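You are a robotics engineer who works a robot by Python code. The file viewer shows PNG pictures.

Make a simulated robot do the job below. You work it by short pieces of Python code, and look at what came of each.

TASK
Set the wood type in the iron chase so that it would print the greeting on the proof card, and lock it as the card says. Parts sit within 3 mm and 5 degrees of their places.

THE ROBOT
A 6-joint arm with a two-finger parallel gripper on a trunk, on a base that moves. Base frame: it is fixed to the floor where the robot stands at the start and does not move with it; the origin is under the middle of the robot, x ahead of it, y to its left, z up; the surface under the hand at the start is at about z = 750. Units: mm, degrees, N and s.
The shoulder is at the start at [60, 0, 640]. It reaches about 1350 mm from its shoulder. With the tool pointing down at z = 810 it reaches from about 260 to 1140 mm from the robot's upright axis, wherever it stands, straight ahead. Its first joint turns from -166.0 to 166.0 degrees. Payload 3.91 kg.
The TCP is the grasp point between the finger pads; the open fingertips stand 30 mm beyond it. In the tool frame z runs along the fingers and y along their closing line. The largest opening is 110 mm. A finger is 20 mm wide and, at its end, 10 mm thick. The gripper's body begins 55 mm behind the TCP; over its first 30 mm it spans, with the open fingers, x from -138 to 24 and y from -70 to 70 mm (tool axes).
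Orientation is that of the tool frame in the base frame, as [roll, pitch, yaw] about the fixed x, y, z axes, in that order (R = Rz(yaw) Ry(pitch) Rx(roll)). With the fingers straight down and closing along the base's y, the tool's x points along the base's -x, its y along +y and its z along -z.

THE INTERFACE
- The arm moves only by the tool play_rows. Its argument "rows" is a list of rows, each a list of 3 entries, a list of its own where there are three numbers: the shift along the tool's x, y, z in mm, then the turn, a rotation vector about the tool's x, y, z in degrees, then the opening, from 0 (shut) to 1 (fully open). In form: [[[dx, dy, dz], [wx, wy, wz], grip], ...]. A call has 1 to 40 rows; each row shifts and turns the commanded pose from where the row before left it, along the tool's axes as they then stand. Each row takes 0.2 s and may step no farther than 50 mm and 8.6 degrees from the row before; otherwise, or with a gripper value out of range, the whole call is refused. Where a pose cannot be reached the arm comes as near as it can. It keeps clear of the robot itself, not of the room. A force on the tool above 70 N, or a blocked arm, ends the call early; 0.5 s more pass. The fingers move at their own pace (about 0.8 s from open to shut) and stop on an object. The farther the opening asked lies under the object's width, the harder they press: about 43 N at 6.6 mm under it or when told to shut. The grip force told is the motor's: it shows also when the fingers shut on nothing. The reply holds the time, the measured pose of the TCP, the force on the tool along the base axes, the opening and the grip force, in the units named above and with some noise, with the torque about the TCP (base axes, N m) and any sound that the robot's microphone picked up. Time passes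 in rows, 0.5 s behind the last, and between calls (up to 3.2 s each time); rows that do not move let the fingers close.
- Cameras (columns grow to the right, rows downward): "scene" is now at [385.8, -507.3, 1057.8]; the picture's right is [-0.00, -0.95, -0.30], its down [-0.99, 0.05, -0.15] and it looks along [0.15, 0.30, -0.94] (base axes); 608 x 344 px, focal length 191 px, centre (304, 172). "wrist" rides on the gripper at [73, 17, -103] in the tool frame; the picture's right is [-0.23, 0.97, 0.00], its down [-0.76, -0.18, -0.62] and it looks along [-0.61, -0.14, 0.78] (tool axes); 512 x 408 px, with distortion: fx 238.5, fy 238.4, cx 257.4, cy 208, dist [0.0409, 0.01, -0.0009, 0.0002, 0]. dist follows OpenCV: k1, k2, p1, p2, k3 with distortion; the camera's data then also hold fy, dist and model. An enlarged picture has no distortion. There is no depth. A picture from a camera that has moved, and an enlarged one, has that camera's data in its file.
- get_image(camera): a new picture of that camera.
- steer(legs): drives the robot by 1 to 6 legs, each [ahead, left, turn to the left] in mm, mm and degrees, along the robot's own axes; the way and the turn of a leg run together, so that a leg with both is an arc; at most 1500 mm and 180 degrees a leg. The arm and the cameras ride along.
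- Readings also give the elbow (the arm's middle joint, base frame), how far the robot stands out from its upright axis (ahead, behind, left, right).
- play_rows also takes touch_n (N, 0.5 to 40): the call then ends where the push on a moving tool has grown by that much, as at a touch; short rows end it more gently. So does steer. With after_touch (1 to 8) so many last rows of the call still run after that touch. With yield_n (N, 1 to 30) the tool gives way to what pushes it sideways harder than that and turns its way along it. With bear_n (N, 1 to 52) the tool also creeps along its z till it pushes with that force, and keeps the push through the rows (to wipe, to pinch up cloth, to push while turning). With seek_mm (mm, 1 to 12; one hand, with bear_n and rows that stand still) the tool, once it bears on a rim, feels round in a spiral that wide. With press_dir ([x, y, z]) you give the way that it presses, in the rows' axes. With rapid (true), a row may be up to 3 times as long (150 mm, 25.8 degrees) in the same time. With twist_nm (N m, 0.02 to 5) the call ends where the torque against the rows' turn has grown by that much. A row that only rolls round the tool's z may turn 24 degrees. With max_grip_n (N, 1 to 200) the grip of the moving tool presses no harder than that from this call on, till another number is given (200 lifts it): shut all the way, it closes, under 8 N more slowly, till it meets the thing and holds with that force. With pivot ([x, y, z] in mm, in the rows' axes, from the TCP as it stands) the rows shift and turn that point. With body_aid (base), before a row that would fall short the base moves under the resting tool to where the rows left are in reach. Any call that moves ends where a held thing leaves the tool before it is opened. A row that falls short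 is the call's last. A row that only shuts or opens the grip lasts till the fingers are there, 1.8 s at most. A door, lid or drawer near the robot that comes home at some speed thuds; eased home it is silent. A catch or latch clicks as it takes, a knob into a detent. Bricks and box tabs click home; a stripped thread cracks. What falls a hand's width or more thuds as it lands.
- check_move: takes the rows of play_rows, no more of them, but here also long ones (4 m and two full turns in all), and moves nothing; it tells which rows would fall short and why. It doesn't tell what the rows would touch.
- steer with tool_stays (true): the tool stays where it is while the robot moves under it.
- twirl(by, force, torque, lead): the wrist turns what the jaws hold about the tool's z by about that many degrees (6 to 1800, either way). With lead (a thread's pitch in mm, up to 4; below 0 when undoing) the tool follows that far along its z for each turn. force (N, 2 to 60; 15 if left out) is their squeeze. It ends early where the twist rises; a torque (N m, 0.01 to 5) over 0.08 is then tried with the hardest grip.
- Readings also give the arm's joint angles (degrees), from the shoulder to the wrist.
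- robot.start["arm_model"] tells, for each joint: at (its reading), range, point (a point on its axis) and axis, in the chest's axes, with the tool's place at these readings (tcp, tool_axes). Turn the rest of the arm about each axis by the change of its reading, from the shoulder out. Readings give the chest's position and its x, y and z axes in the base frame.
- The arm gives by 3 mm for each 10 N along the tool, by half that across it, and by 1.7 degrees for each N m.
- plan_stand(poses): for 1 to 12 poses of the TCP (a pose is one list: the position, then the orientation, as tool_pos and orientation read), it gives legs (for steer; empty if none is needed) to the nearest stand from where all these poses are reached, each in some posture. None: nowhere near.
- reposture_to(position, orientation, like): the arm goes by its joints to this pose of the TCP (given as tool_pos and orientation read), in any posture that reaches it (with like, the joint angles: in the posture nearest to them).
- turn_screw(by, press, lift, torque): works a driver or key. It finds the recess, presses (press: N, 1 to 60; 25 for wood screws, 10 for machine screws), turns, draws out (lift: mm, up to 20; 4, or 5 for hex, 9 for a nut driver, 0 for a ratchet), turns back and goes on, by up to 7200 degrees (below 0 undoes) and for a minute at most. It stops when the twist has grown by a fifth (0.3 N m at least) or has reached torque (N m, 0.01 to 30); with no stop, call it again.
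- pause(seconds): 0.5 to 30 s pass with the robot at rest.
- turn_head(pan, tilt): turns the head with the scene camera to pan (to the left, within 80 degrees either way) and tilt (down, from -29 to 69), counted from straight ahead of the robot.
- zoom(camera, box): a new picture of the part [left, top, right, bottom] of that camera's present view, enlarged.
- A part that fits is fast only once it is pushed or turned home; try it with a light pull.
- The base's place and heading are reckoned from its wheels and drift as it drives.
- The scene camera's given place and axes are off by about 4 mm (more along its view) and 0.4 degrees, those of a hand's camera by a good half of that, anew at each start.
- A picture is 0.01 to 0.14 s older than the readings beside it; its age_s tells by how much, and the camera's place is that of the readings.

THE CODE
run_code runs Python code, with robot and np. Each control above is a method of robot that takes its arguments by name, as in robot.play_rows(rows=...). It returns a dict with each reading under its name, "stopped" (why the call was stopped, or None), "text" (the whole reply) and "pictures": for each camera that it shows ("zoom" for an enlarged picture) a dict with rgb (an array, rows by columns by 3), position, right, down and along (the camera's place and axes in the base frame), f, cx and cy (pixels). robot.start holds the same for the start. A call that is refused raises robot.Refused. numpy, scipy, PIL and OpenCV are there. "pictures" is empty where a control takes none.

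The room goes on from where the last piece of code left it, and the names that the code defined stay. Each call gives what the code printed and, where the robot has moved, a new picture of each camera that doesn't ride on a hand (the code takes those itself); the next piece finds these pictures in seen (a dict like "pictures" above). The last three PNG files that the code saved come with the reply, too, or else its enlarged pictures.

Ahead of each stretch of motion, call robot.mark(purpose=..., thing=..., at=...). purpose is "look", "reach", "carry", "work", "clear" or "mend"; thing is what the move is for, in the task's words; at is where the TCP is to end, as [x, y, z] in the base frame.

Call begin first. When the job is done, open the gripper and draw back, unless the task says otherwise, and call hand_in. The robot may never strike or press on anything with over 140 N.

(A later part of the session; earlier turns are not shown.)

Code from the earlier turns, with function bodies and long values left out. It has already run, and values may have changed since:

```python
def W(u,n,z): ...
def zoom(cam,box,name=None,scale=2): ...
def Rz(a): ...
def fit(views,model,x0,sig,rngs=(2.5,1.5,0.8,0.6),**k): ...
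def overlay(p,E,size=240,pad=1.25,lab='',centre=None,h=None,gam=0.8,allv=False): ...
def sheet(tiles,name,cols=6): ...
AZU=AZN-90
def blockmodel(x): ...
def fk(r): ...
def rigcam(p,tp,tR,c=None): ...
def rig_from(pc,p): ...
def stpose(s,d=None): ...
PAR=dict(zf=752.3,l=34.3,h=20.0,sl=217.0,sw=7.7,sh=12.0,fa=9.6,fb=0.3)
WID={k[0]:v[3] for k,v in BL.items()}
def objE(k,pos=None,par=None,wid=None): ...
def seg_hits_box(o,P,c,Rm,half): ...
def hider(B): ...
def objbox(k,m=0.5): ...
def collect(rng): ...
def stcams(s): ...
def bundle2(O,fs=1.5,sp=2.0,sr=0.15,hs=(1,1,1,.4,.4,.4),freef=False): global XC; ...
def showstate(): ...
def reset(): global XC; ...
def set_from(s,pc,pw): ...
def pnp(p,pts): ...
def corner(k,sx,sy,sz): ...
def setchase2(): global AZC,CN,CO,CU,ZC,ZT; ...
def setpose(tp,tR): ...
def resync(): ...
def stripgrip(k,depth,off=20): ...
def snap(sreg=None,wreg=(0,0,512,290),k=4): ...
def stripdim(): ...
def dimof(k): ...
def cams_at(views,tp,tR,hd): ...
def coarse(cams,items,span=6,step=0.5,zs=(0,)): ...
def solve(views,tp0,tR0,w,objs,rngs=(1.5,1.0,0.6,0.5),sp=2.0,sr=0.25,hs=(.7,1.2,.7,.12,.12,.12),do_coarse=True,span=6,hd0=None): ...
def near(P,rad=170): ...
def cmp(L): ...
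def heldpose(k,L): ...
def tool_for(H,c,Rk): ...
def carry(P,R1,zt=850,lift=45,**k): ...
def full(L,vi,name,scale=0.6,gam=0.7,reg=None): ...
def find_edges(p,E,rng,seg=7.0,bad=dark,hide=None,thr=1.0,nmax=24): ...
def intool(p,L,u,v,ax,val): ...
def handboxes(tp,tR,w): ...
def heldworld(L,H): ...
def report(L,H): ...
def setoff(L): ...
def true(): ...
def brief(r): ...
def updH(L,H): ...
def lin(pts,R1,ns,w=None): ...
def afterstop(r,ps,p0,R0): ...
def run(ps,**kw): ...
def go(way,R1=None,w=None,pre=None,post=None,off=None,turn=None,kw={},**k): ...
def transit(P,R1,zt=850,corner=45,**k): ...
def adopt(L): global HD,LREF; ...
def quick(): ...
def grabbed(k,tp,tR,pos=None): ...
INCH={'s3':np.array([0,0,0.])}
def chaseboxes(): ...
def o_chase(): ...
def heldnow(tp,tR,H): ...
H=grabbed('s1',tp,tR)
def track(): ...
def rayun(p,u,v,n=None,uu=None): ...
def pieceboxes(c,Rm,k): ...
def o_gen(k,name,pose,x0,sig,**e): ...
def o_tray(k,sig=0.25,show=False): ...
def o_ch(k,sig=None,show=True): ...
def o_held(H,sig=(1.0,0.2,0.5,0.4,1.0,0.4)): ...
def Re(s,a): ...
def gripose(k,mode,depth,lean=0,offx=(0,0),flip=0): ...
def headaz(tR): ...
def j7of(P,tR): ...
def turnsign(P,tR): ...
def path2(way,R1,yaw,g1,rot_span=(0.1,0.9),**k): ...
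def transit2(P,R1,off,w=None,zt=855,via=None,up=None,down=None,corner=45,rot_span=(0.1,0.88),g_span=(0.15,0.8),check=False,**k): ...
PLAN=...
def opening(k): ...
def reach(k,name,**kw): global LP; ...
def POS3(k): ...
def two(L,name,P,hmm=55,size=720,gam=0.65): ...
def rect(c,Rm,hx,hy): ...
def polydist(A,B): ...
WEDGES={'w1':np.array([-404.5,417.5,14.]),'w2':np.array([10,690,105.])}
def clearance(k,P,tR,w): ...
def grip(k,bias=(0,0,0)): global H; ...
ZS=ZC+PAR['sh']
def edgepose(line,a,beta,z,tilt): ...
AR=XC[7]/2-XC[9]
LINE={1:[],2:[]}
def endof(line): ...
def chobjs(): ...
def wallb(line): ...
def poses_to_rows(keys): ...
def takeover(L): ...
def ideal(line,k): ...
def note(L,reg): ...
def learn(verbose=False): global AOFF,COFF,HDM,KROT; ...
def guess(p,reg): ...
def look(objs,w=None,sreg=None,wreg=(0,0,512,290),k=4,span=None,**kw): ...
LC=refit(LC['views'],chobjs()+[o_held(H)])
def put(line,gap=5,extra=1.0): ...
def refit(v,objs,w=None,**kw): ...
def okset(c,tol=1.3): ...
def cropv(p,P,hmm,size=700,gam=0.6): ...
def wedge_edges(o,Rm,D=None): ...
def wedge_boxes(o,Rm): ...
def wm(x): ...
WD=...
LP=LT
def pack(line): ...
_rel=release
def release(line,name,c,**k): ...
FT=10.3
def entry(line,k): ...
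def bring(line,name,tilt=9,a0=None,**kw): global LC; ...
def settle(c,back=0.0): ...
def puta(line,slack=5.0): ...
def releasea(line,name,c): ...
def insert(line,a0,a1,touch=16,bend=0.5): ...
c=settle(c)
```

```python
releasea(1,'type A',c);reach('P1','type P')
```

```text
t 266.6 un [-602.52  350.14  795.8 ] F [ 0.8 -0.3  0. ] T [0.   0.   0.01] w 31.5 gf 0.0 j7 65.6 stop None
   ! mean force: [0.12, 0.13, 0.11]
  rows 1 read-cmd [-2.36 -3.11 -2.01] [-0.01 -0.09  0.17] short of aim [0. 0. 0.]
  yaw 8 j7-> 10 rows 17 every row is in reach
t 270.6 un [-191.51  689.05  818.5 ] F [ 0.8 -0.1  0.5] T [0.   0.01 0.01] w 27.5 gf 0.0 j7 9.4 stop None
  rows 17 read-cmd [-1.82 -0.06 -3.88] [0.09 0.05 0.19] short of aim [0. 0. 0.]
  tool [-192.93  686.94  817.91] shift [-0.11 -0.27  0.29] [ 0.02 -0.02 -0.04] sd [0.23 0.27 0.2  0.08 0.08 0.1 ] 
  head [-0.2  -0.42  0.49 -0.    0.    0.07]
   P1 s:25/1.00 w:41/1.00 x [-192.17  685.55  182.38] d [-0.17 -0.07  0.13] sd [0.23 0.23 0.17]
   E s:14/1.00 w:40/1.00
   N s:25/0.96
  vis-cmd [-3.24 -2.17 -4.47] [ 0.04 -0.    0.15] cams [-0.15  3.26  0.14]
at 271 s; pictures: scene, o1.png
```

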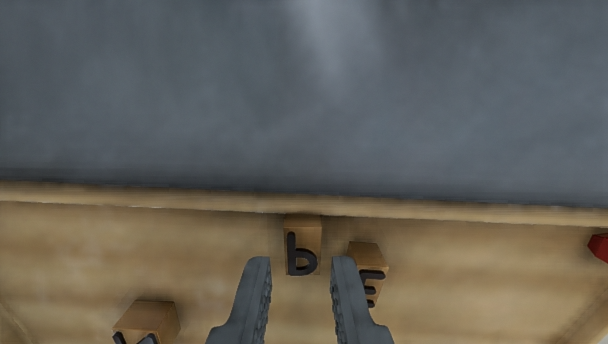

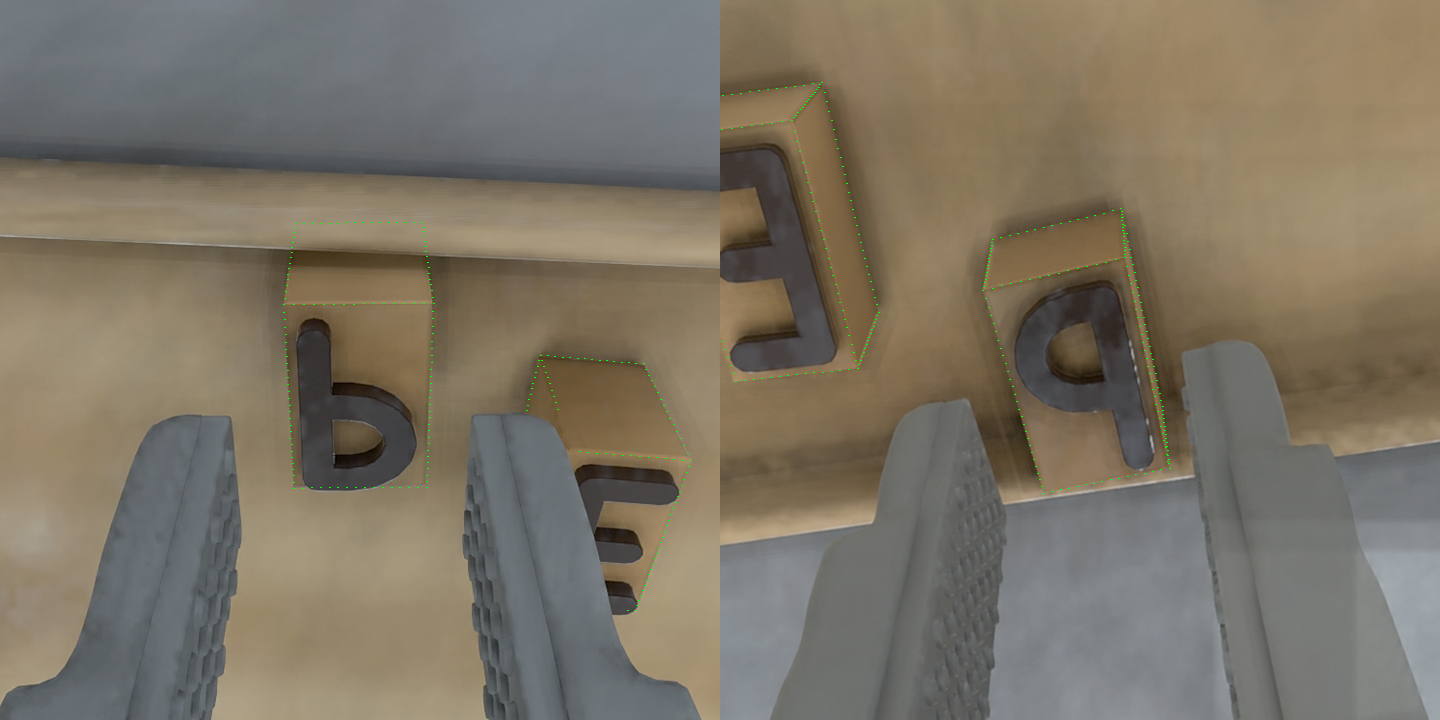

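```python
note(LP,0);learn()
grip('P1');bring(1,'type P')
```

```text
clearance {'E': np.float64(6.7)}
t 272.4 un [-190.4   685.18  792.5 ] F [-0.2  0.1  0.2] T [-0.01  0.   -0.02] w 27.5 gf 0.0 j7 9.3 stop None
  rows 5 read-cmd [-1.47 -2.54 -5.05] [0.13 0.05 0.11] short of aim [0. 0. 0.]
  quick [-191.19  684.4   791.88] vs expected [ 0.97 -1.15 -1.2 ] [ 0.09  0.03 -0.07]
  depth 12.198139647925245
t 274.0 un [-190.64  684.74  793.2 ] F [-0.3 -0.1  1.8] T [ 0.02  0.06 -0.01] w 19.1 gf 20.8 j7 9.4 stop None
   ! mean force: [-0.19, -0.29, 0.92]
  rows 1 read-cmd [-1.71 -2.99 -4.35] [0.17 0.19 0.11] short of aim [0. 0. 0.]
  quick [-191.81  683.99  792.33] vs expected [-0.61 -0.41  0.44] [ 0.08  0.08 -0.  ]
  in hand [-1.67  0.3  28.24] [-0.01 -0.2  -0.07]
  yaw 172 j7-> -113 rows 40 every row is in reach
t 282.3 un [-638.17  357.24  826.9 ] F [ 0.8 -0.9 -0.8] T [-0.01  0.    0.  ] w 19.1 gf 20.8 j7 -118.9 stop None
  rows 40 read-cmd [ 0.34 -3.72 -0.75] [ 0.   -0.   -0.09] short of aim [0. 0. 0.]
  tool [-636.71  358.29  827.56] shift [ 0.02 -0.22  0.1 ] [0.04 0.03 0.05] sd [0.09 0.06 0.05 0.04 0.03 0.03] 
  head [-1.33  0.95  0.11 -0.11  0.01  0.02]
   chase s:102/0.99 w:71/1.00
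   s3 s:23/0.96 w:15/0.93 x [ 0.83  0.04 -0.17] d [ 0.06 -0.26 -0.06] sd [0.12 0.05 0.03]
   s2 s:24/1.00 w:23/0.83 x [ 0.43 43.18  0.  ] d [-0.09 -0.03  0.07] sd [0.11 0.04 0.03]
   s1 s:65/0.97 w:1/1.00 x [  0.49 -42.61   0.22] d [ 0.09 -0.01  0.01] sd [0.12 0.03 0.03]
   B s:9/1.00 w:7/1.00
   I s:7/1.00 w:4/1.00
   R s:19/1.00 w:15/1.00
   T s:11/1.00 w:10/1.00
   H2 s:18/0.89 w:10/1.00
   D s:19/0.95 w:1/1.00
   A2 s:27/0.96 w:1/1.00
   Y1 s:27/0.96 w:3/1.00 x [-70.67 -20.63  -0.15] d [-0.14 -0.17 -0.29] sd [0.08 0.05 0.24]
   S1 s:15/1.00 w:14/1.00
   H1 s:11/1.00 w:13/0.92
   A1 s:19/1.00 w:24/1.00 x [13.97 22.12 -0.4 ] d [ 0.32  0.42 -0.4 ] sd [0.07 0.06 0.19]
   held s:18/1.00 w:17/0.94 x [-0.64  0.1  27.31  0.08  0.02  0.19] d [ 1.03  0.1  -0.93  0.08  0.02  0.19] sd [0.1  0.05 0.09 0.27 0.29 0.18]
  vis-cmd [ 1.8  -2.68 -0.09] [0.06 0.04 0.03] cams [ 1.29 -5.11  3.93]
  centre [-23.52  20.82 800.69] rot [-9.05  0.05 -0.27] bottom corners [[-33.65, 2.5, 793.49], [-33.5, 36.09, 788.14], [-13.57, 2.41, 793.48], [-13.41, 35.99, 788.13]]
at 282 s; pictures: scene, o1.png
```

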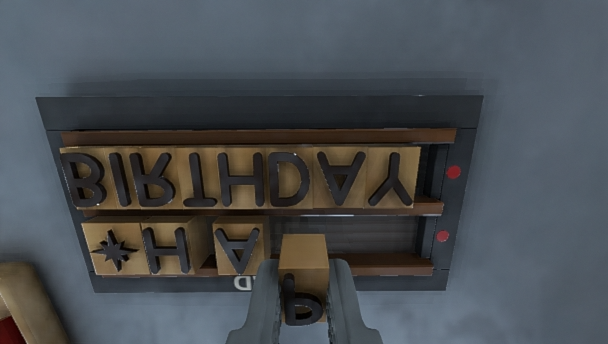

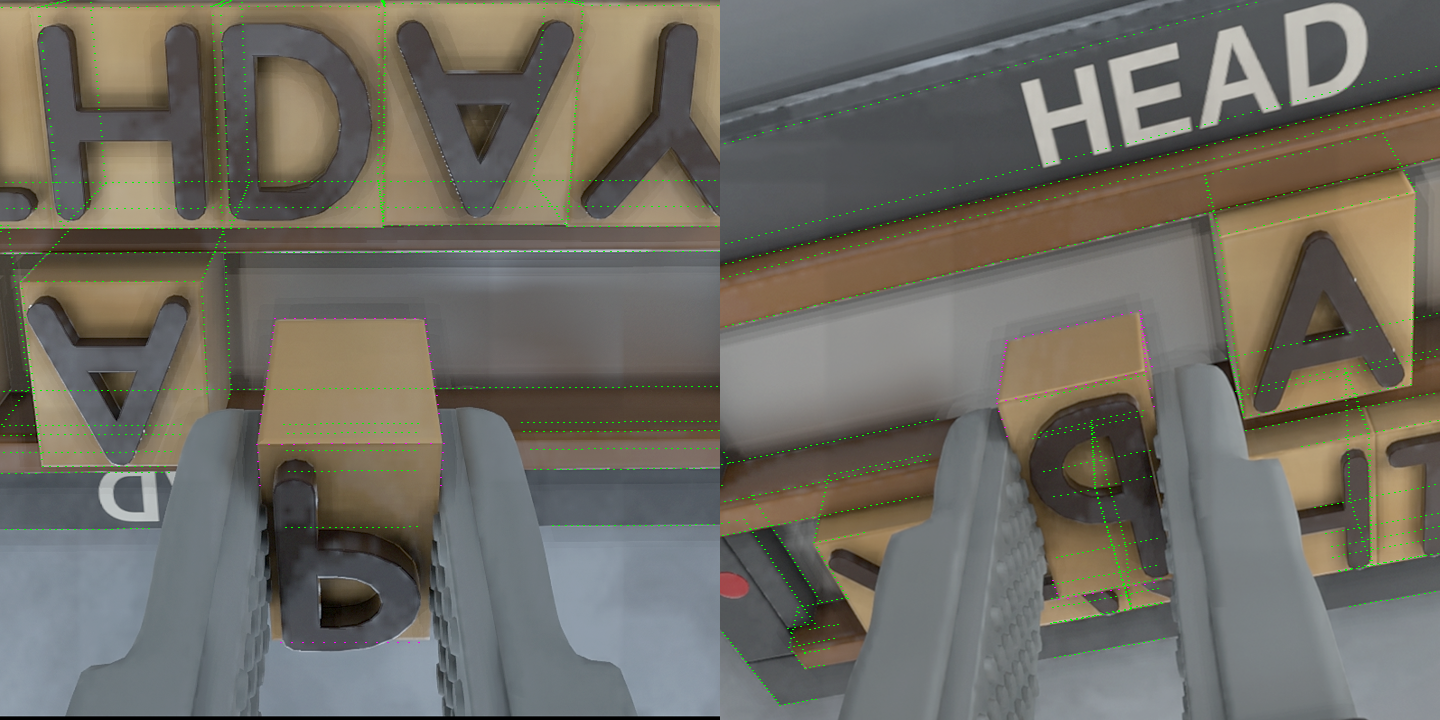

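```python
note(LC,1);learn()
tp,tR,c=puta(1);c=settle(c)
if okset(c,1.5): releasea(1,'type P',c);reach('P2','second type P')
```

```text
entry -25.0 end -10.2 ideal 5.1
t 285.7 un [-624.82  352.51  795.1 ] F [-1.7 -0.4  5.2] T [0.13 0.05 0.04] w 19.1 gf 20.5 j7 -113.9 stop None
  rows 15 read-cmd [ 0.16 -3.4   0.92] [ 0.16 -0.    0.15] short of aim [0. 0. 0.]
  quick [-623.64  353.33  795.87] vs expected [-0.46  0.09  1.78] [0.19 0.03 0.17]
  held centre [ -9.98  21.47 768.56] rot [-0.19  0.04  0.17] bottom above floor [0.65 0.53 0.63 0.52]
t 286.8 un [-625.1   352.21  794.8 ] F [-0.5 -0.3 -0.6] T [0.   0.01 0.02] w 22.8 gf 0.1 j7 -113.9 stop None
   ! mean force: [0.66, 0.09, 0.73]
  rows 1 read-cmd [-0.12 -3.71  0.62] [0.27 0.26 0.25] short of aim [0. 0. 0.]
  yaw -122 j7-> -13 rows 29 every row is in reach
t 292.9 un [-404.19  465.63  820.  ] F [-0.9  0.2  0.5] T [-0.02 -0.02  0.03] w 27.3 gf 0.1 j7 -14.1 stop None
  rows 29 read-cmd [-0.52 -0.53 -2.38] [ 0.2  -0.03  0.33] short of aim [0. 0. 0.]
  tool [-405.26  463.23  818.88] shift [-0.16 -0.22  0.19] [-0.04 -0.09  0.  ] sd [0.27 0.29 0.24 0.1  0.09 0.11] 
  head [-0.12  0.47  0.01 -0.02  0.03  0.02]
   P2 s:23/0.96 w:39/1.00 x [-405.85  462.81 -127.58] d [0.11 0.15 0.01] sd [0.28 0.27 0.18]
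   S2 s:14/1.00 w:8/1.00
  vis-cmd [-1.6  -2.92 -3.5 ] [ 0.13 -0.2   0.36] cams [-5.06  1.54  0.69]
at 293 s; pictures: scene, o1.png
```

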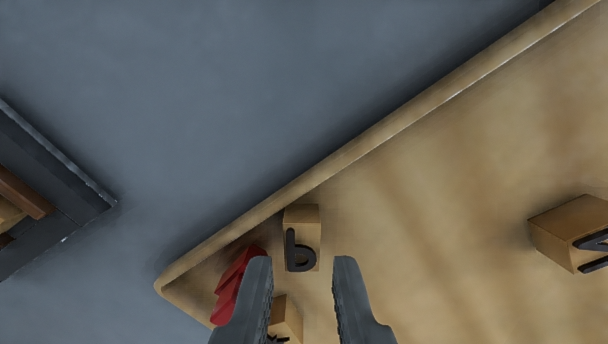

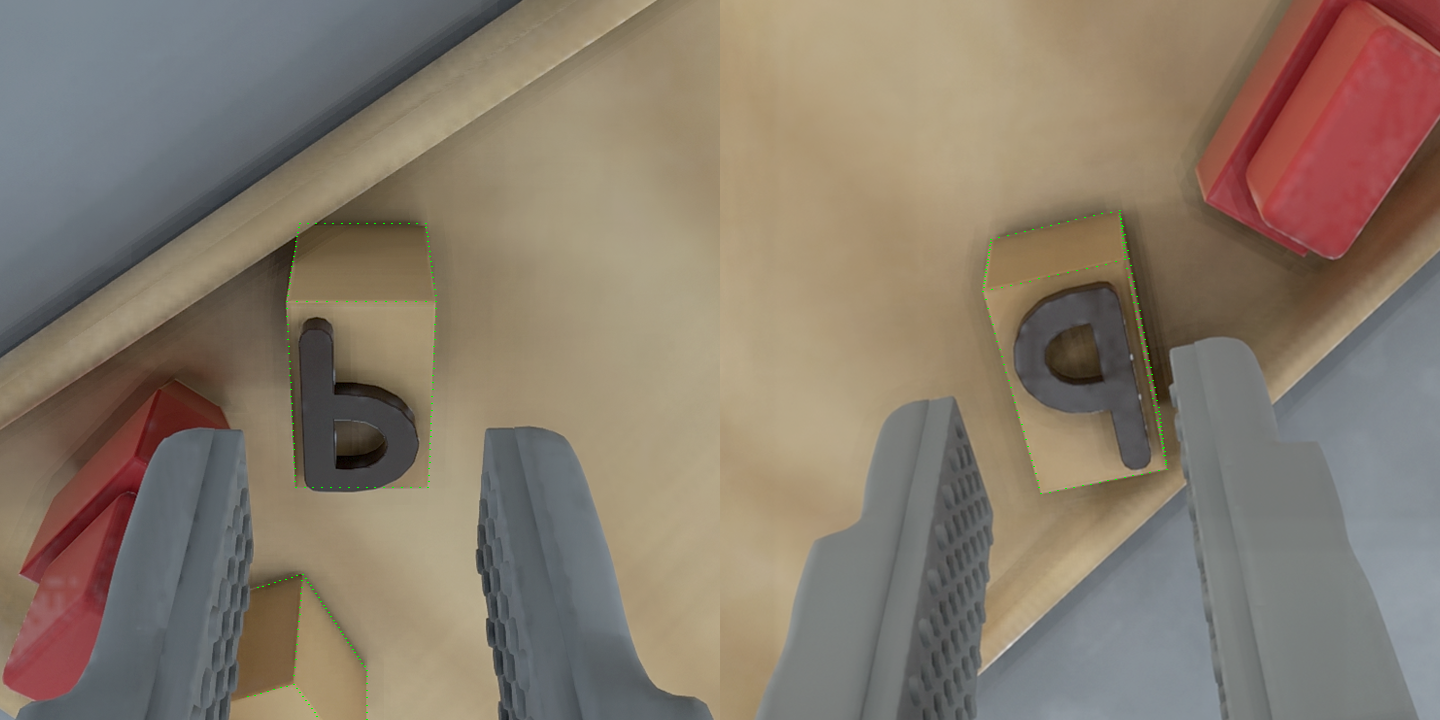

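```python
note(LP,0);learn()
hide=hider(handboxes(LP['tp'],LP['tR'],27.3)+wedge_boxes(W(*WEDGES['w1'][:2],PAR['zf']),Rz(AZU+WEDGES['w1'][2])))
x1,i=fit(LP['cams'],wm,np.r_[WEDGES['w1'],WD],[3,3,5,.3,.3,.3,.3,.3,.3,.5],rngs=(3,2,1,0.6),bad=None,seg=4,hide=hide);print(x1,i['n'],i['inl']);WEDGES['w1']=x1[:3].copy()
sheet([overlay(p,wm(x1),size=480,gam=0.6) for p in LP['cams']],'o2.png',2)
P,R1=gripose('P2',**PLAN['P2']);cl=clearance('P2',P,R1,27.3);print(cl)
if cl.get('w1',9)>3:
    OFFC=(W(1.2,-2.2,-1.8),Re('z',0.1));grip('P2');bring(1,'second type P')
```

```text
[-406.06  414.04   11.92   16.04   33.7    19.     11.97   23.9    35.85    5.25] 68 0.9411764705882353
{'w1': np.float64(7.3)}
  clearance {'w1': np.float64(7.4)}
t 294.2 un [-405.72  463.61  798.8 ] F [ 0.6  0.8 -0.3] T [0.01 0.   0.02] w 27.3 gf 0.0 j7 -13.4 stop None
  rows 5 read-cmd [-1.46 -2.12 -2.58] [ 0.4  -0.35  0.18] short of aim [0. 0. 0.]
  quick [-406.22  461.42  798.07] vs expected [-0.36 -1.39  0.19] [ 0.17 -0.14 -0.24]
  depth 6.00941759637858
t 295.4 un [-402.97  464.53  799.  ] F [0.2 0.6 0.4] T [ 0.03 -0.03  0.02] w 18.9 gf 21.0 j7 -13.4 stop None
   ! mean force: [0.15, 0.01, -0.02]
  rows 1 read-cmd [ 1.29 -1.21 -2.38] [ 0.28  0.07 -0.02] short of aim [0. 0. 0.]
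  quick [-405.49  461.86  798.02] vs expected [ 0.72  0.44 -0.05] [-0.05  0.21 -0.01]
  in hand [-0.92 -0.59 33.94] [ 0.1  -0.08 -0.24]
  yaw 122 j7-> -113 rows 29 every row is in reach
t 301.6 un [-659.54  359.23  830.6 ] F [0.3 0.3 0. ] T [ 0.02 -0.02 -0.01] w 18.9 gf 20.6 j7 -118.2 stop None
  rows 29 read-cmd [-0.65 -4.85 -2.1 ] [ 0.15  0.17 -0.08] short of aim [0. 0. 0.]
  tool [-658.1   360.88  831.49] shift [ 0.07 -0.3   0.04] [ 0.03 -0.    0.04] sd [0.08 0.07 0.07 0.04 0.03 0.03] 
  head [-1.32  0.9   0.09 -0.09  0.01 -0.01]
   chase s:114/0.98 w:59/1.00
   s3 s:23/1.00 w:16/0.94 x [ 0.79 -0.49 -0.07] d [-0.04 -0.54  0.1 ] sd [0.11 0.04 0.03]
   s2 s:19/1.00 w:24/0.75 x [ 0.7  43.14 -0.03] d [ 0.27 -0.05 -0.03] sd [0.11 0.04 0.03]
   s1 s:65/0.97 x [  0.65 -42.74   0.19] d [ 0.16 -0.12 -0.03] sd [0.12 0.03 0.02]
   B s:11/1.00 w:5/1.00
   I s:10/0.90 w:3/1.00
   R s:11/1.00 w:7/1.00
   T s:13/1.00 w:4/1.00
   H2 s:12/1.00 w:16/1.00
   D s:18/0.94 w:9/1.00
   A2 s:29/1.00 w:2/1.00
   Y1 s:27/0.85 w:1/1.00 x [-70.62 -21.33   0.11] d [ 0.05 -0.7   0.26] sd [0.08 0.06 0.2 ]
   S1 s:10/1.00 w:7/1.00
   H1 s:13/0.85 w:9/1.00
   A1 s:15/1.00 w:10/1.00
   P1 s:20/1.00 w:24/0.88 x [-9.64 22.03  0.26] d [0.34 0.56 0.26] sd [0.07 0.09 0.18]
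   held s:17/1.00 w:14/1.00 x [-0.19  0.05 32.71  0.15  0.2   0.2 ] d [ 0.73  0.05 -1.23  0.15  0.2   0.2 ] sd [0.11 0.05 0.11 0.28 0.33 0.18]
  vis-cmd [ 0.8  -3.21 -1.21] [0.28 0.2  0.08] cams [ 1.32 -5.22  3.92]
  centre [-45.06  20.58 799.24] rot [-9.14  0.05 -0.24] bottom corners [[-55.18, 2.24, 792.07], [-55.05, 35.82, 786.67], [-35.1, 2.16, 792.06], [-34.96, 35.73, 786.66]]
at 302 s; pictures: scene, o2.png, o1.png
```

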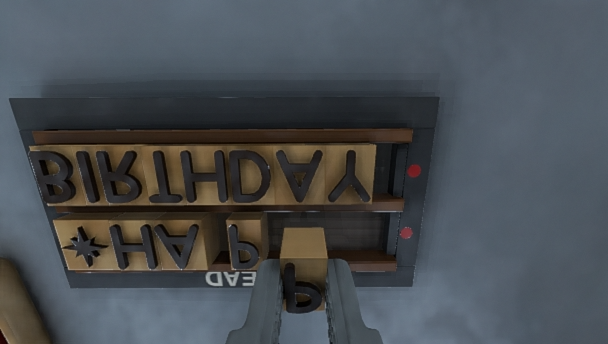

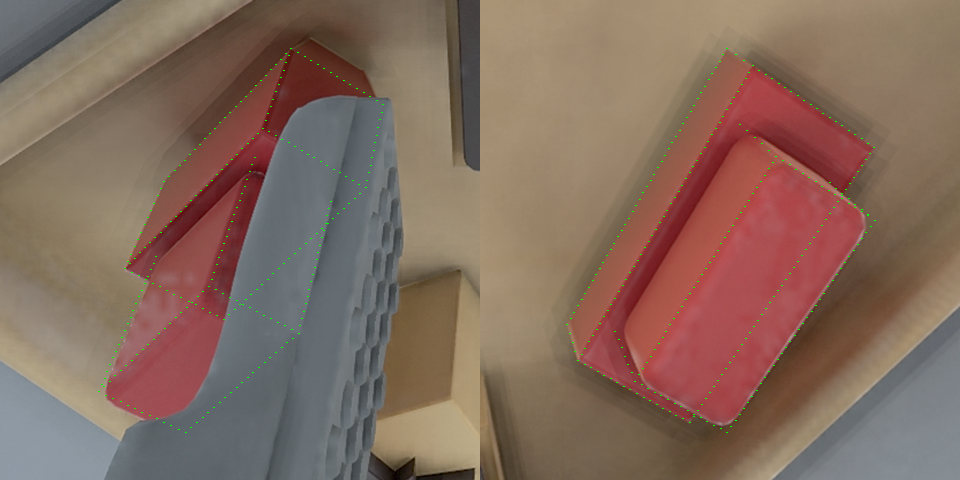

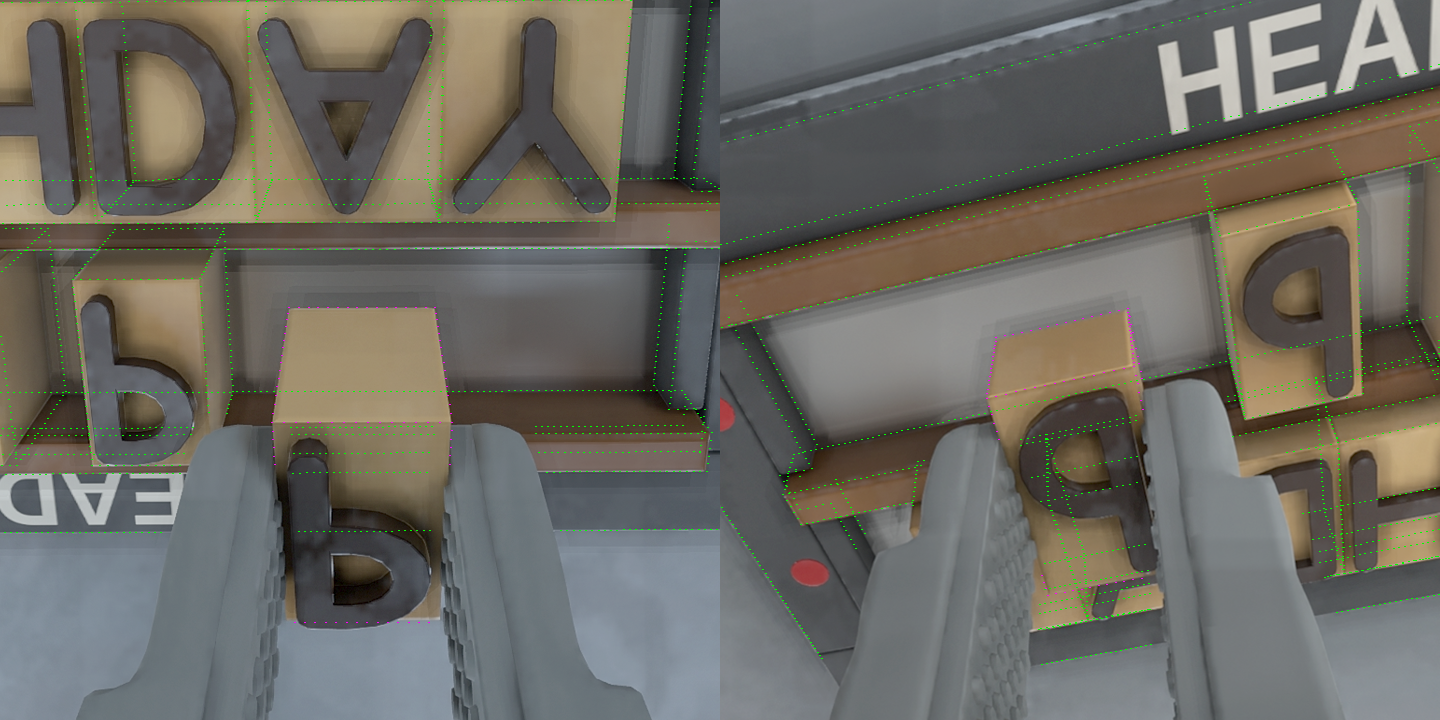

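```python
def insert(line,a0,a1,touch=16,bend=0.5):
    m=lambda f:a0+(a1-a0)*f
    K=[(m(0),3.3,ZS+4,9,2),(m(0),3.0,ZS-3.0,9,2),(m(0),-1.0,ZS-3.6,9,2),(m(0.02),-1.0,ZS-4.8,3,2),(m(0.1),0.5,ZC+0.9,0,2),(m(1),bend,ZC+0.2,0,max(2,int(abs(a1-a0)*0.9/4.5)+1)),(a1-0.3,bend,ZC-1.2,0,1)]
    r=run(poses_to_rows([(*edgepose(line,*k[:4]),k[4]) for k in K]),touch_n=touch)
    tp,tR=quick();c,Rk=heldnow(tp,tR,H);return tp,tR,c
note(LC,1);learn()
tp,tR,c=puta(1);c=settle(c)
za=zoom('scene',[60,130,468,344],'z1.png');zb=zoom('wrist',[100,20,420,275],'z2.png')
```

```text
entry -44.5 end -30.3 ideal -15.0
t 304.9 un [-646.23  353.61  799.6 ] F [-0.1  1.7  5.3] T [ 0.1  -0.07  0.02] w 18.9 gf 21.5 j7 -113.0 stop None
  rows 15 read-cmd [-2.23 -4.62 -1.09] [ 0.28 -0.06  0.09] short of aim [0. 0. 0.]
  quick [-644.33  354.29  801.14] vs expected [-1.13 -0.73  1.65] [-0.04 -0.17  0.07]
  held centre [-30.71  20.73 768.42] rot [0.1  0.14 0.07] bottom above floor [0.44 0.5  0.39 0.45]
at 305 s; pictures: scene, z1.png, z2.png
```

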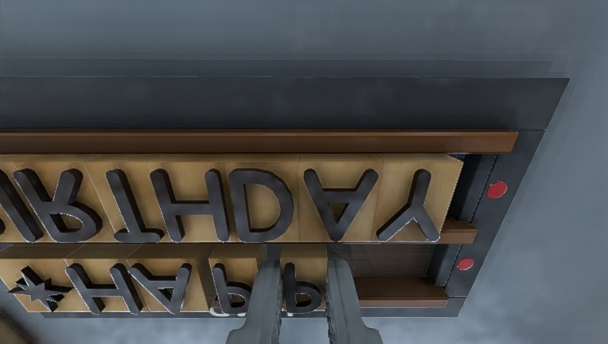

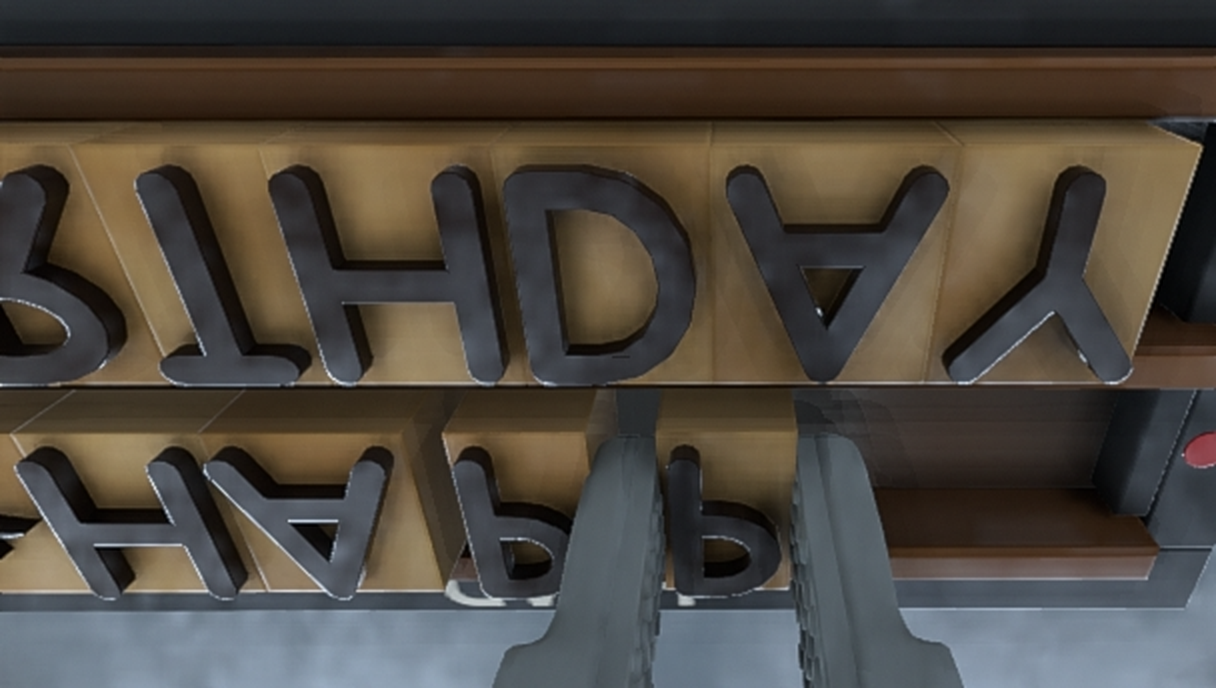

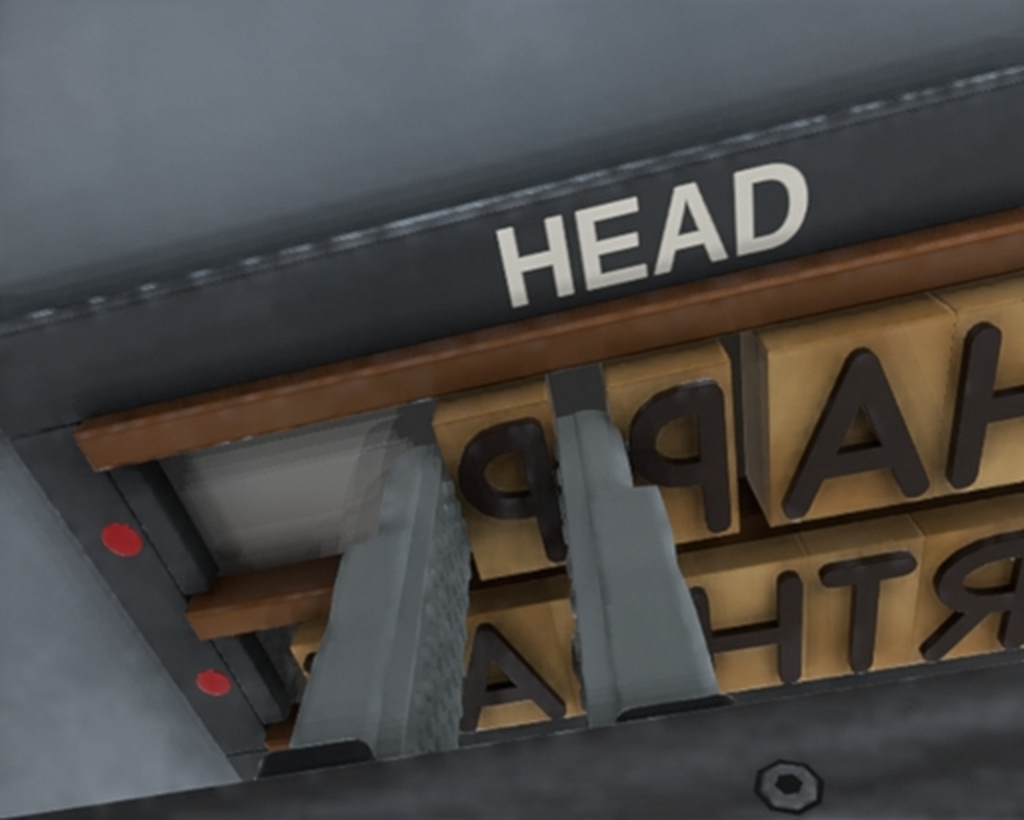

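```python
INCH['A1'][0]=29.0;INCH['H1'][0]=56.3
releasea(1,'second type P',c);reach('Y2','second type Y')
```

```text
t 306.2 un [-646.54  353.66  799.1 ] F [-0.  -0.7  0.2] T [0.03 0.01 0.01] w 23.0 gf 0.1 j7 -113.0 stop None
   ! mean force: [0.32, 0.22, 0.44]
  rows 1 read-cmd [-2.54 -4.56 -1.59] [0.34 0.07 0.09] short of aim [0. 0. 0.]
  yaw -80 j7-> -90 rows 20 every row is in reach
t 310.7 un [-93.73 530.65 819.8 ] F [ 0.7 -0.5  0. ] T [-0.04  0.02  0.01] w 34.1 gf 0.0 j7 -90.5 stop None
  rows 20 read-cmd [-2.87 -0.36 -2.58] [ 0.16 -0.25  0.25] short of aim [0. 0. 0.]
  tool [-95.01 529.09 817.59] shift [-0.59 -0.14 -0.48] [-0.17  0.03 -0.  ] sd [0.29 0.23 0.18 0.08 0.07 0.09] 
  head [ 0.3   1.21  0.05 -0.09  0.02  0.06]
   E s:23/0.87 w:23/0.91
   Y2 s:35/1.00 w:40/0.95 x [-93.36 527.66  94.43] d [-0.2   0.15 -0.06] sd [0.24 0.22 0.16]
   F s:24/1.00
  vis-cmd [-4.15 -1.92 -4.79] [-0.02 -0.28  0.26] cams [-6.47 -2.43 -0.28]
at 311 s; pictures: scene, o1.png
```

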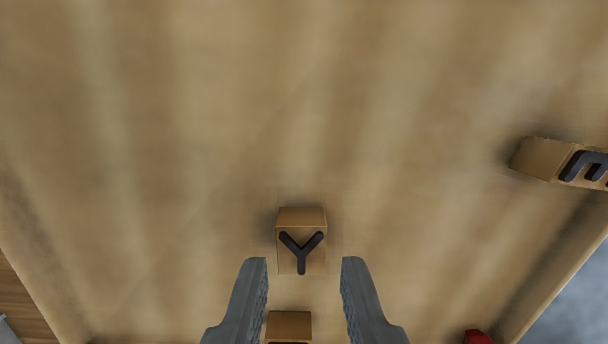

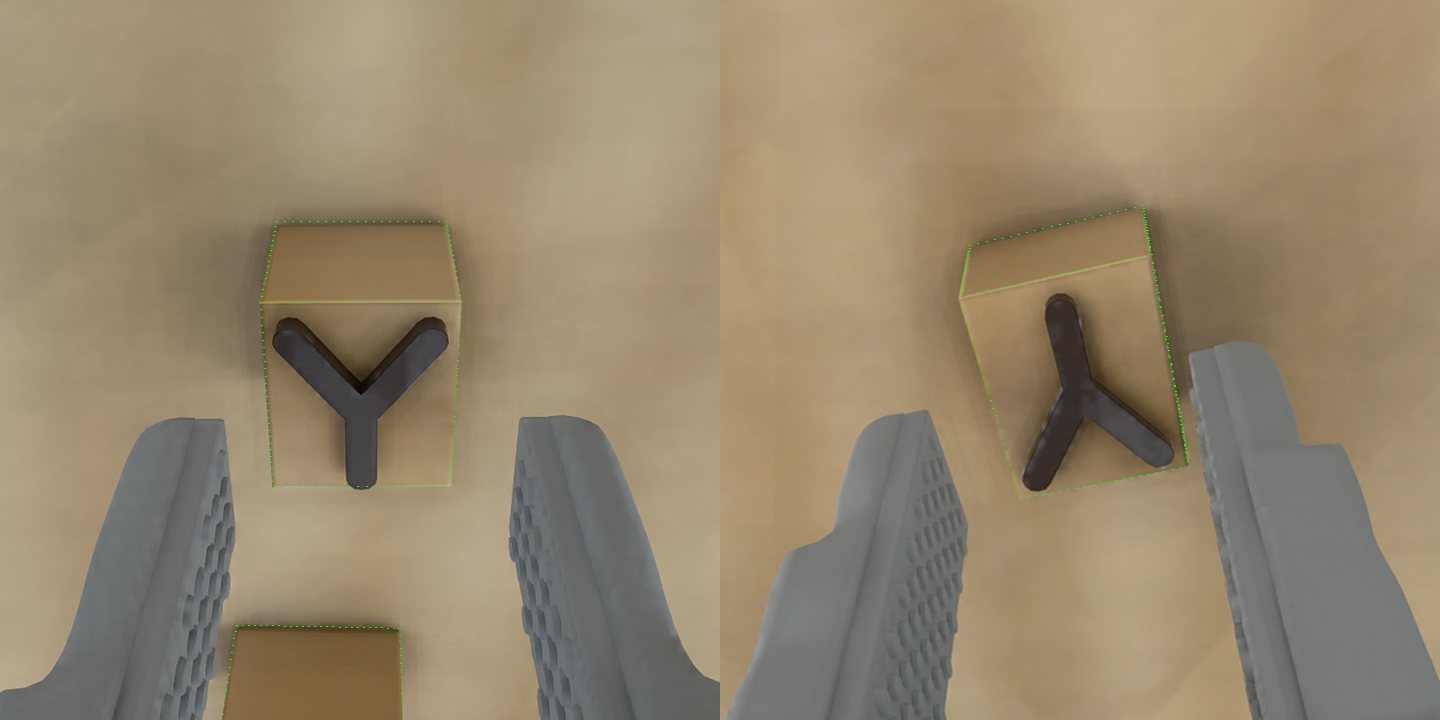

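```python
grip('Y2');bring(1,'second type Y')
```

```text
clearance {}
t 311.9 un [-90.97 528.38 795.1 ] F [-0.2 -0.6 -0.5] T [-0.02 -0.01  0.01] w 34.1 gf 0.1 j7 -89.7 stop None
  rows 5 read-cmd [-1.76 -1.19 -2.77] [ 0.19  0.32 -0.02] short of aim [0. 0. 0.]
  quick [-92.65 526.64 793.51] vs expected [ 0.71 -1.02  0.43] [ 0.18  0.5  -0.27]
  depth 10.569983790254241
t 313.0 un [-90.2  528.76 793.4 ] F [-0.1 -0.3  0.6] T [-0.02  0.02  0.01] w 26.3 gf 21.0 j7 -89.8 stop None
   ! mean force: [-0.28, 0.01, 0.39]
  rows 1 read-cmd [-0.99 -0.81 -4.47] [ 0.19  0.32 -0.02] short of aim [0. 0. 0.]
  quick [-92.29 526.91 792.91] vs expected [ 0.36  0.28 -0.6 ] [-0.   -0.    0.01]
  in hand [-1.18 -1.03 28.82] [ 0.41 -0.33 -0.26]
  yaw -100 j7-> 68 rows 25 every row is in reach
t 318.9 un [-685.27  359.23  825.7 ] F [-0.7  1.  -0.6] T [-0.03  0.03 -0.01] w 26.0 gf 21.1 j7 62.6 stop None
  rows 25 read-cmd [-2.05 -4.54 -2.26] [0.09 0.04 0.51] short of aim [0. 0. 0.]
  tool [-683.89  359.94  826.01] shift [ 0.09  0.08 -0.26] [-0.13  0.02  0.04] sd [0.07 0.07 0.1  0.05 0.04 0.02] 
  head [-0.01 -0.54 -0.14 -0.03 -0.02  0.03]
   chase s:51/0.88 w:91/0.97
   s3 s:4/1.00 w:29/1.00 x [ 0.8  -0.46 -0.07] d [ 0.01  0.03 -0.  ] sd [0.09 0.05 0.03]
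   s2 s:37/0.92 w:12/1.00 x [ 0.7  43.18 -0.05] d [ 0.    0.04 -0.02] sd [0.2  0.05 0.04]
   s1 w:43/1.00 x [  0.75 -42.67   0.12] d [ 0.1   0.07 -0.08] sd [0.13 0.04 0.03]
   B s:5/1.00 w:7/1.00
   I s:3/1.00 w:8/1.00
   R s:5/1.00 w:11/1.00
   T s:4/1.00 w:11/1.00
   H2 s:8/1.00 w:11/1.00
   D s:6/0.83 w:17/1.00
   A2 s:1/1.00 w:18/1.00
   Y1 w:32/1.00 x [-70.79 -21.42   0.06] d [-0.17 -0.08 -0.05] sd [0.06 0.07 0.2 ]
   S1 s:2/1.00 w:15/1.00
   H1 s:3/1.00 w:15/1.00
   A1 s:9/1.00 w:21/1.00
   P1 s:10/1.00 w:13/1.00
   P2 s:20/1.00 w:9/1.00 x [-30.55  21.08   0.26] d [0.16 0.35 0.26] sd [0.08 0.08 0.21]
   held s:20/1.00 w:16/1.00 x [-1.98  0.08 28.6  -0.01 -0.04  0.2 ] d [-0.8   0.08 -0.22 -0.01 -0.04  0.2 ] sd [0.07 0.06 0.1  0.28 0.24 0.19]
  vis-cmd [-0.67 -3.83 -1.96] [ 0.   -0.09  0.38] cams [3.89 5.72 2.21]
  centre [-70.82  19.91 797.45] rot [-8.94  0.05  0.09] bottom corners [[-84.26, 1.54, 790.22], [-84.32, 35.13, 784.94], [-57.33, 1.58, 790.19], [-57.39, 35.18, 784.91]]
at 319 s; pictures: scene, o1.png
```

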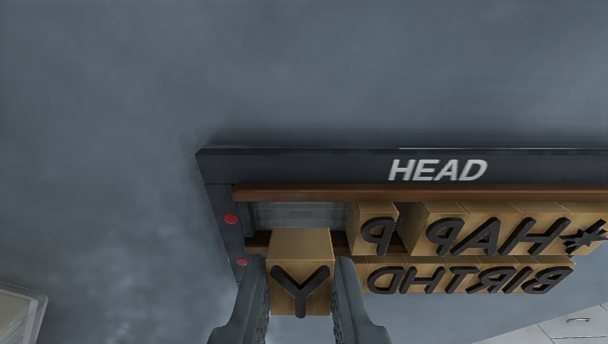

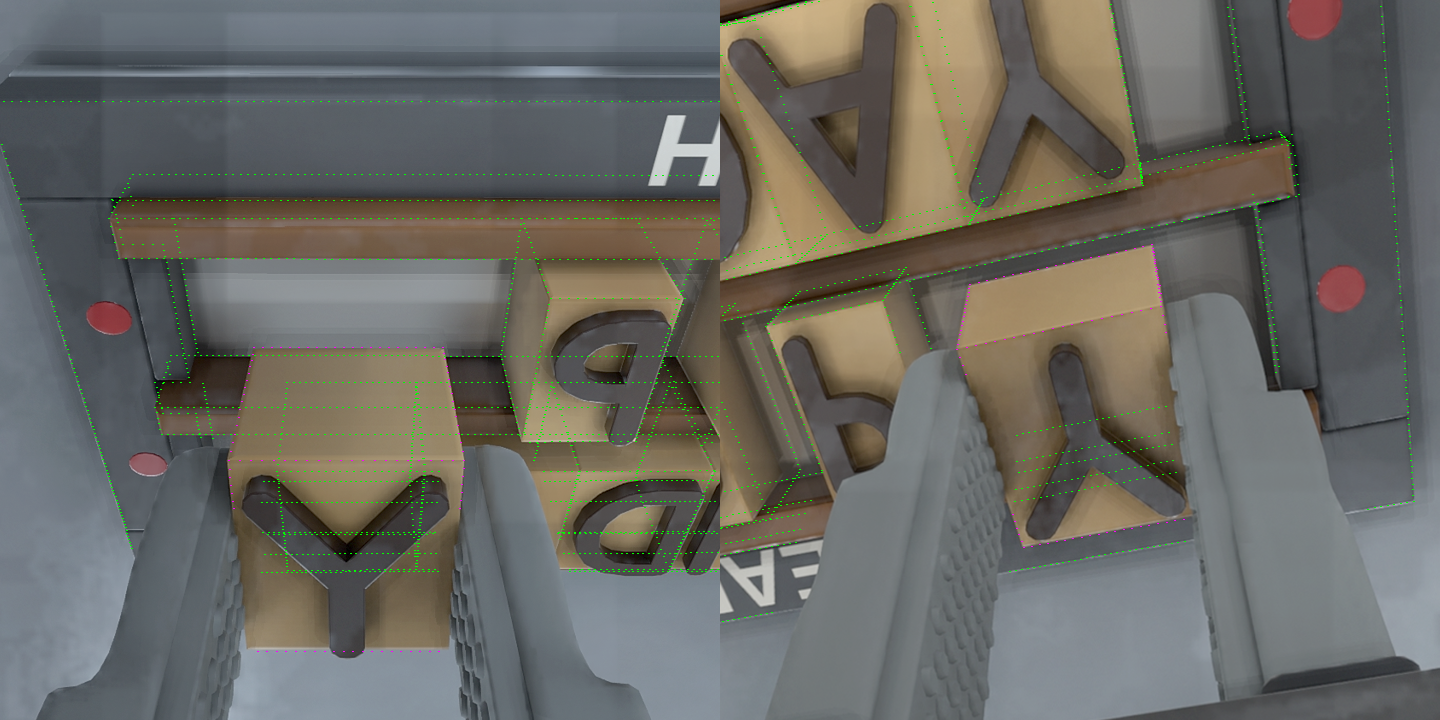

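```python
note(LC,1);learn()
tp,tR,c=puta(1);c=settle(c)
if okset(c,1.5): releasea(1,'second type Y',c);reach('S2','second star')
```

```text
entry -68.9 end -53.8 ideal -38.5
t 322.2 un [-668.15  353.28  795.5 ] F [-0.7 -1.   4.8] T [-0.04  0.07  0.  ] w 26.0 gf 20.3 j7 67.9 stop None
  rows 15 read-cmd [-2.24 -5.77 -1.83] [ 0.27 -0.31  0.2 ] short of aim [0. 0. 0.]
  quick [-666.29  355.69  796.73] vs expected [0.3  0.47 1.35] [ 0.08 -0.1  -0.21]
  held centre [-52.89  22.   768.13] rot [-0.04  0.12 -0.21] bottom above floor [0.19 0.17 0.14 0.11]
t 323.6 un [-667.13  356.48  794.6 ] F [ 0.7  0.7 -0.2] T [ 0.   -0.01  0.01] w 32.5 gf 0.1 j7 67.8 stop None
   ! mean force: [0.8, 0.68, 0.39]
  rows 1 read-cmd [-1.22 -2.58 -2.73] [0.21 0.1  0.2 ] short of aim [0. 0. 0.]
  yaw -8 j7-> 53 rows 12 every row is in reach
t 326.8 un [-350.56  393.19  818.5 ] F [-0.5 -0.2  0. ] T [-0.04 -0.    0.01] w 39.7 gf 0.1 j7 52.9 stop None
  rows 12 read-cmd [-1.73 -4.13 -3.88] [0.17 0.15 0.26] short of aim [0. 0. 0.]
  tool [-352.42  392.47  817.53] shift [-0.15 -0.13 -0.35] [ 0.02 -0.01 -0.  ] sd [0.46 0.46 0.2  0.1  0.1  0.12] 
  head [-0.33 -0.68  0.01 -0.05  0.01  0.04]
   S2 s:39/0.97 w:46/0.98 x [-351.02  393.92  -14.19] d [0.11 0.09 0.03] sd [0.46 0.46 0.18]
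  vis-cmd [-3.6  -4.85 -4.85] [0.28 0.11 0.27] cams [ 1.4   2.91 -0.03]
at 327 s; pictures: scene, o1.png
```

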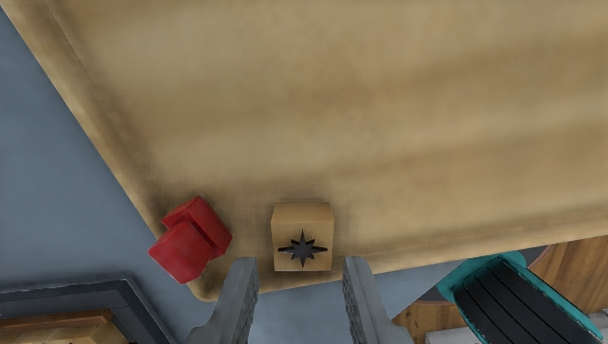

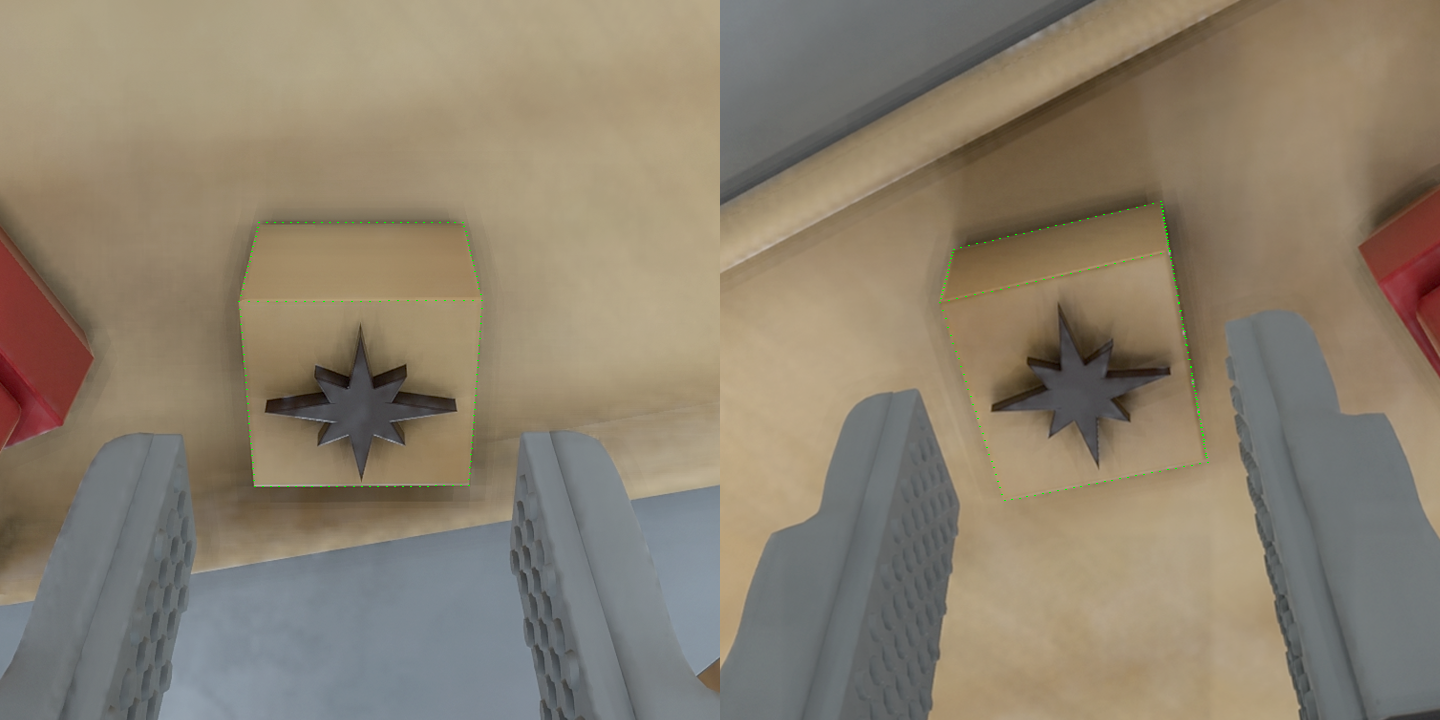

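```python
x,i=fit(LP['cams'],blockmodel,[*LP['X']['S2'],33.2,33.2,PAR['zf']+20,20],[1,1,1,2,2,0.3,0.3],rngs=(1,0.6),seg=4,hide=hider(handboxes(LP['tp'],LP['tR'],40)));print('star',x,i['inl'])
LS2=LP;OFFC=(W(0.5,-3.0,-1.8),Re('z',0.2))
grip('S2');A0=endof(1)-4-WID['S']/2;print(A0);bring(1,'second star',a0=A0)
```

```text
star [-351.01  393.88  -14.09   32.55   34.01  774.03   19.6 ] 0.9716981132075472
  clearance {}
t 328.1 un [-349.98  396.4   799.9 ] F [ 1.2 -0.2 -0.4] T [-0.01  0.06  0.  ] w 39.7 gf 0.0 j7 53.5 stop None
  rows 5 read-cmd [-2.56 -2.37 -3.83] [0.26 0.21 0.  ] short of aim [0. 0. 0.]
  quick [-350.8   394.6   798.64] vs expected [ 0.22  0.69 -0.25] [-0.17  0.07 -0.35]
  depth 5.445774272086806
t 329.2 un [-349.54  396.16  799.7 ] F [-0.6 -0.6 -0.1] T [ 0.04 -0.02  0.01] w 31.7 gf 20.3 j7 53.2 stop None
   ! mean force: [-0.12, 0.0, 0.14]
  rows 1 read-cmd [-2.12 -2.6  -4.03] [0.31 0.01 0.  ] short of aim [0. 0. 0.]
  quick [-350.39  394.36  798.42] vs expected [ 0.4  -0.24 -0.21] [ 0.19 -0.18 -0.01]
  in hand [ 0.59  0.43 34.35] [ 0.11  0.01 -0.36]
-86.58487315965719
  yaw 8 j7-> 68 rows 13 every row is in reach
t 332.3 un [-701.99  368.26  830.1 ] F [ 0.2 -0.5  0.6] T [-0.02  0.02  0.  ] w 31.7 gf 21.0 j7 63.2 stop None
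  rows 13 read-cmd [-2.28 -0.77 -3.05] [0.19 0.07 0.31] short of aim [0. 0. 0.]
  tool [-698.53  366.9   831.54] shift [ 0.67 -0.14 -0.26] [-0.08 -0.09  0.07] sd [0.08 0.09 0.1  0.05 0.04 0.02] 
  head [-0.08 -0.4  -0.14 -0.06 -0.02  0.03]
   chase s:46/0.80 w:73/0.96
   s3 w:28/1.00 x [ 0.97 -0.49 -0.05] d [ 0.17 -0.02  0.02] sd [0.13 0.05 0.04]
   s2 s:24/0.71 w:14/1.00 x [ 0.83 43.15 -0.02] d [ 0.13 -0.03  0.03] sd [0.15 0.05 0.04]
   s1 w:31/1.00 x [  0.75 -42.68   0.15] d [ 0.   -0.02  0.04] sd [0.2  0.04 0.03]
   B s:4/1.00 w:5/1.00
   I s:3/1.00 w:4/1.00
   R s:4/1.00 w:10/1.00
   T s:4/0.50 w:10/1.00
   H2 s:6/1.00 w:11/1.00
   D s:6/1.00 w:8/1.00
   A2 s:3/1.00 w:18/1.00
   Y1 w:36/1.00 x [-70.39 -21.38  -0.03] d [ 0.39  0.04 -0.09] sd [0.07 0.06 0.22]
   S1 s:3/0.67 w:18/1.00
   H1 s:5/1.00 w:12/1.00
   A1 s:5/1.00 w:13/1.00
   P1 s:11/1.00 w:15/1.00
   P2 s:7/0.57 w:10/1.00
   Y2 s:17/1.00 w:11/1.00 x [-52.8   22.09   0.41] d [0.09 0.09 0.41] sd [0.08 0.07 0.22]
   held s:18/1.00 w:25/1.00 x [ 1.62  0.18 33.94  0.04 -0.1  -0.13] d [ 1.03  0.18 -0.4   0.04 -0.1  -0.13] sd [0.06 0.06 0.11 0.27 0.23 0.17]
  vis-cmd [ 1.19 -2.13 -1.6 ] [ 0.02 -0.04  0.22] cams [4.38 5.59 2.19]
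  centre [-86.19  20.88 798.27] rot [-8.9   0.01  0.16] bottom corners [[-102.38, 2.49, 791.02], [-102.47, 36.08, 785.76], [-69.92, 2.58, 791.01], [-70.01, 36.17, 785.75]]
at 332 s; pictures: scene, o1.png
```

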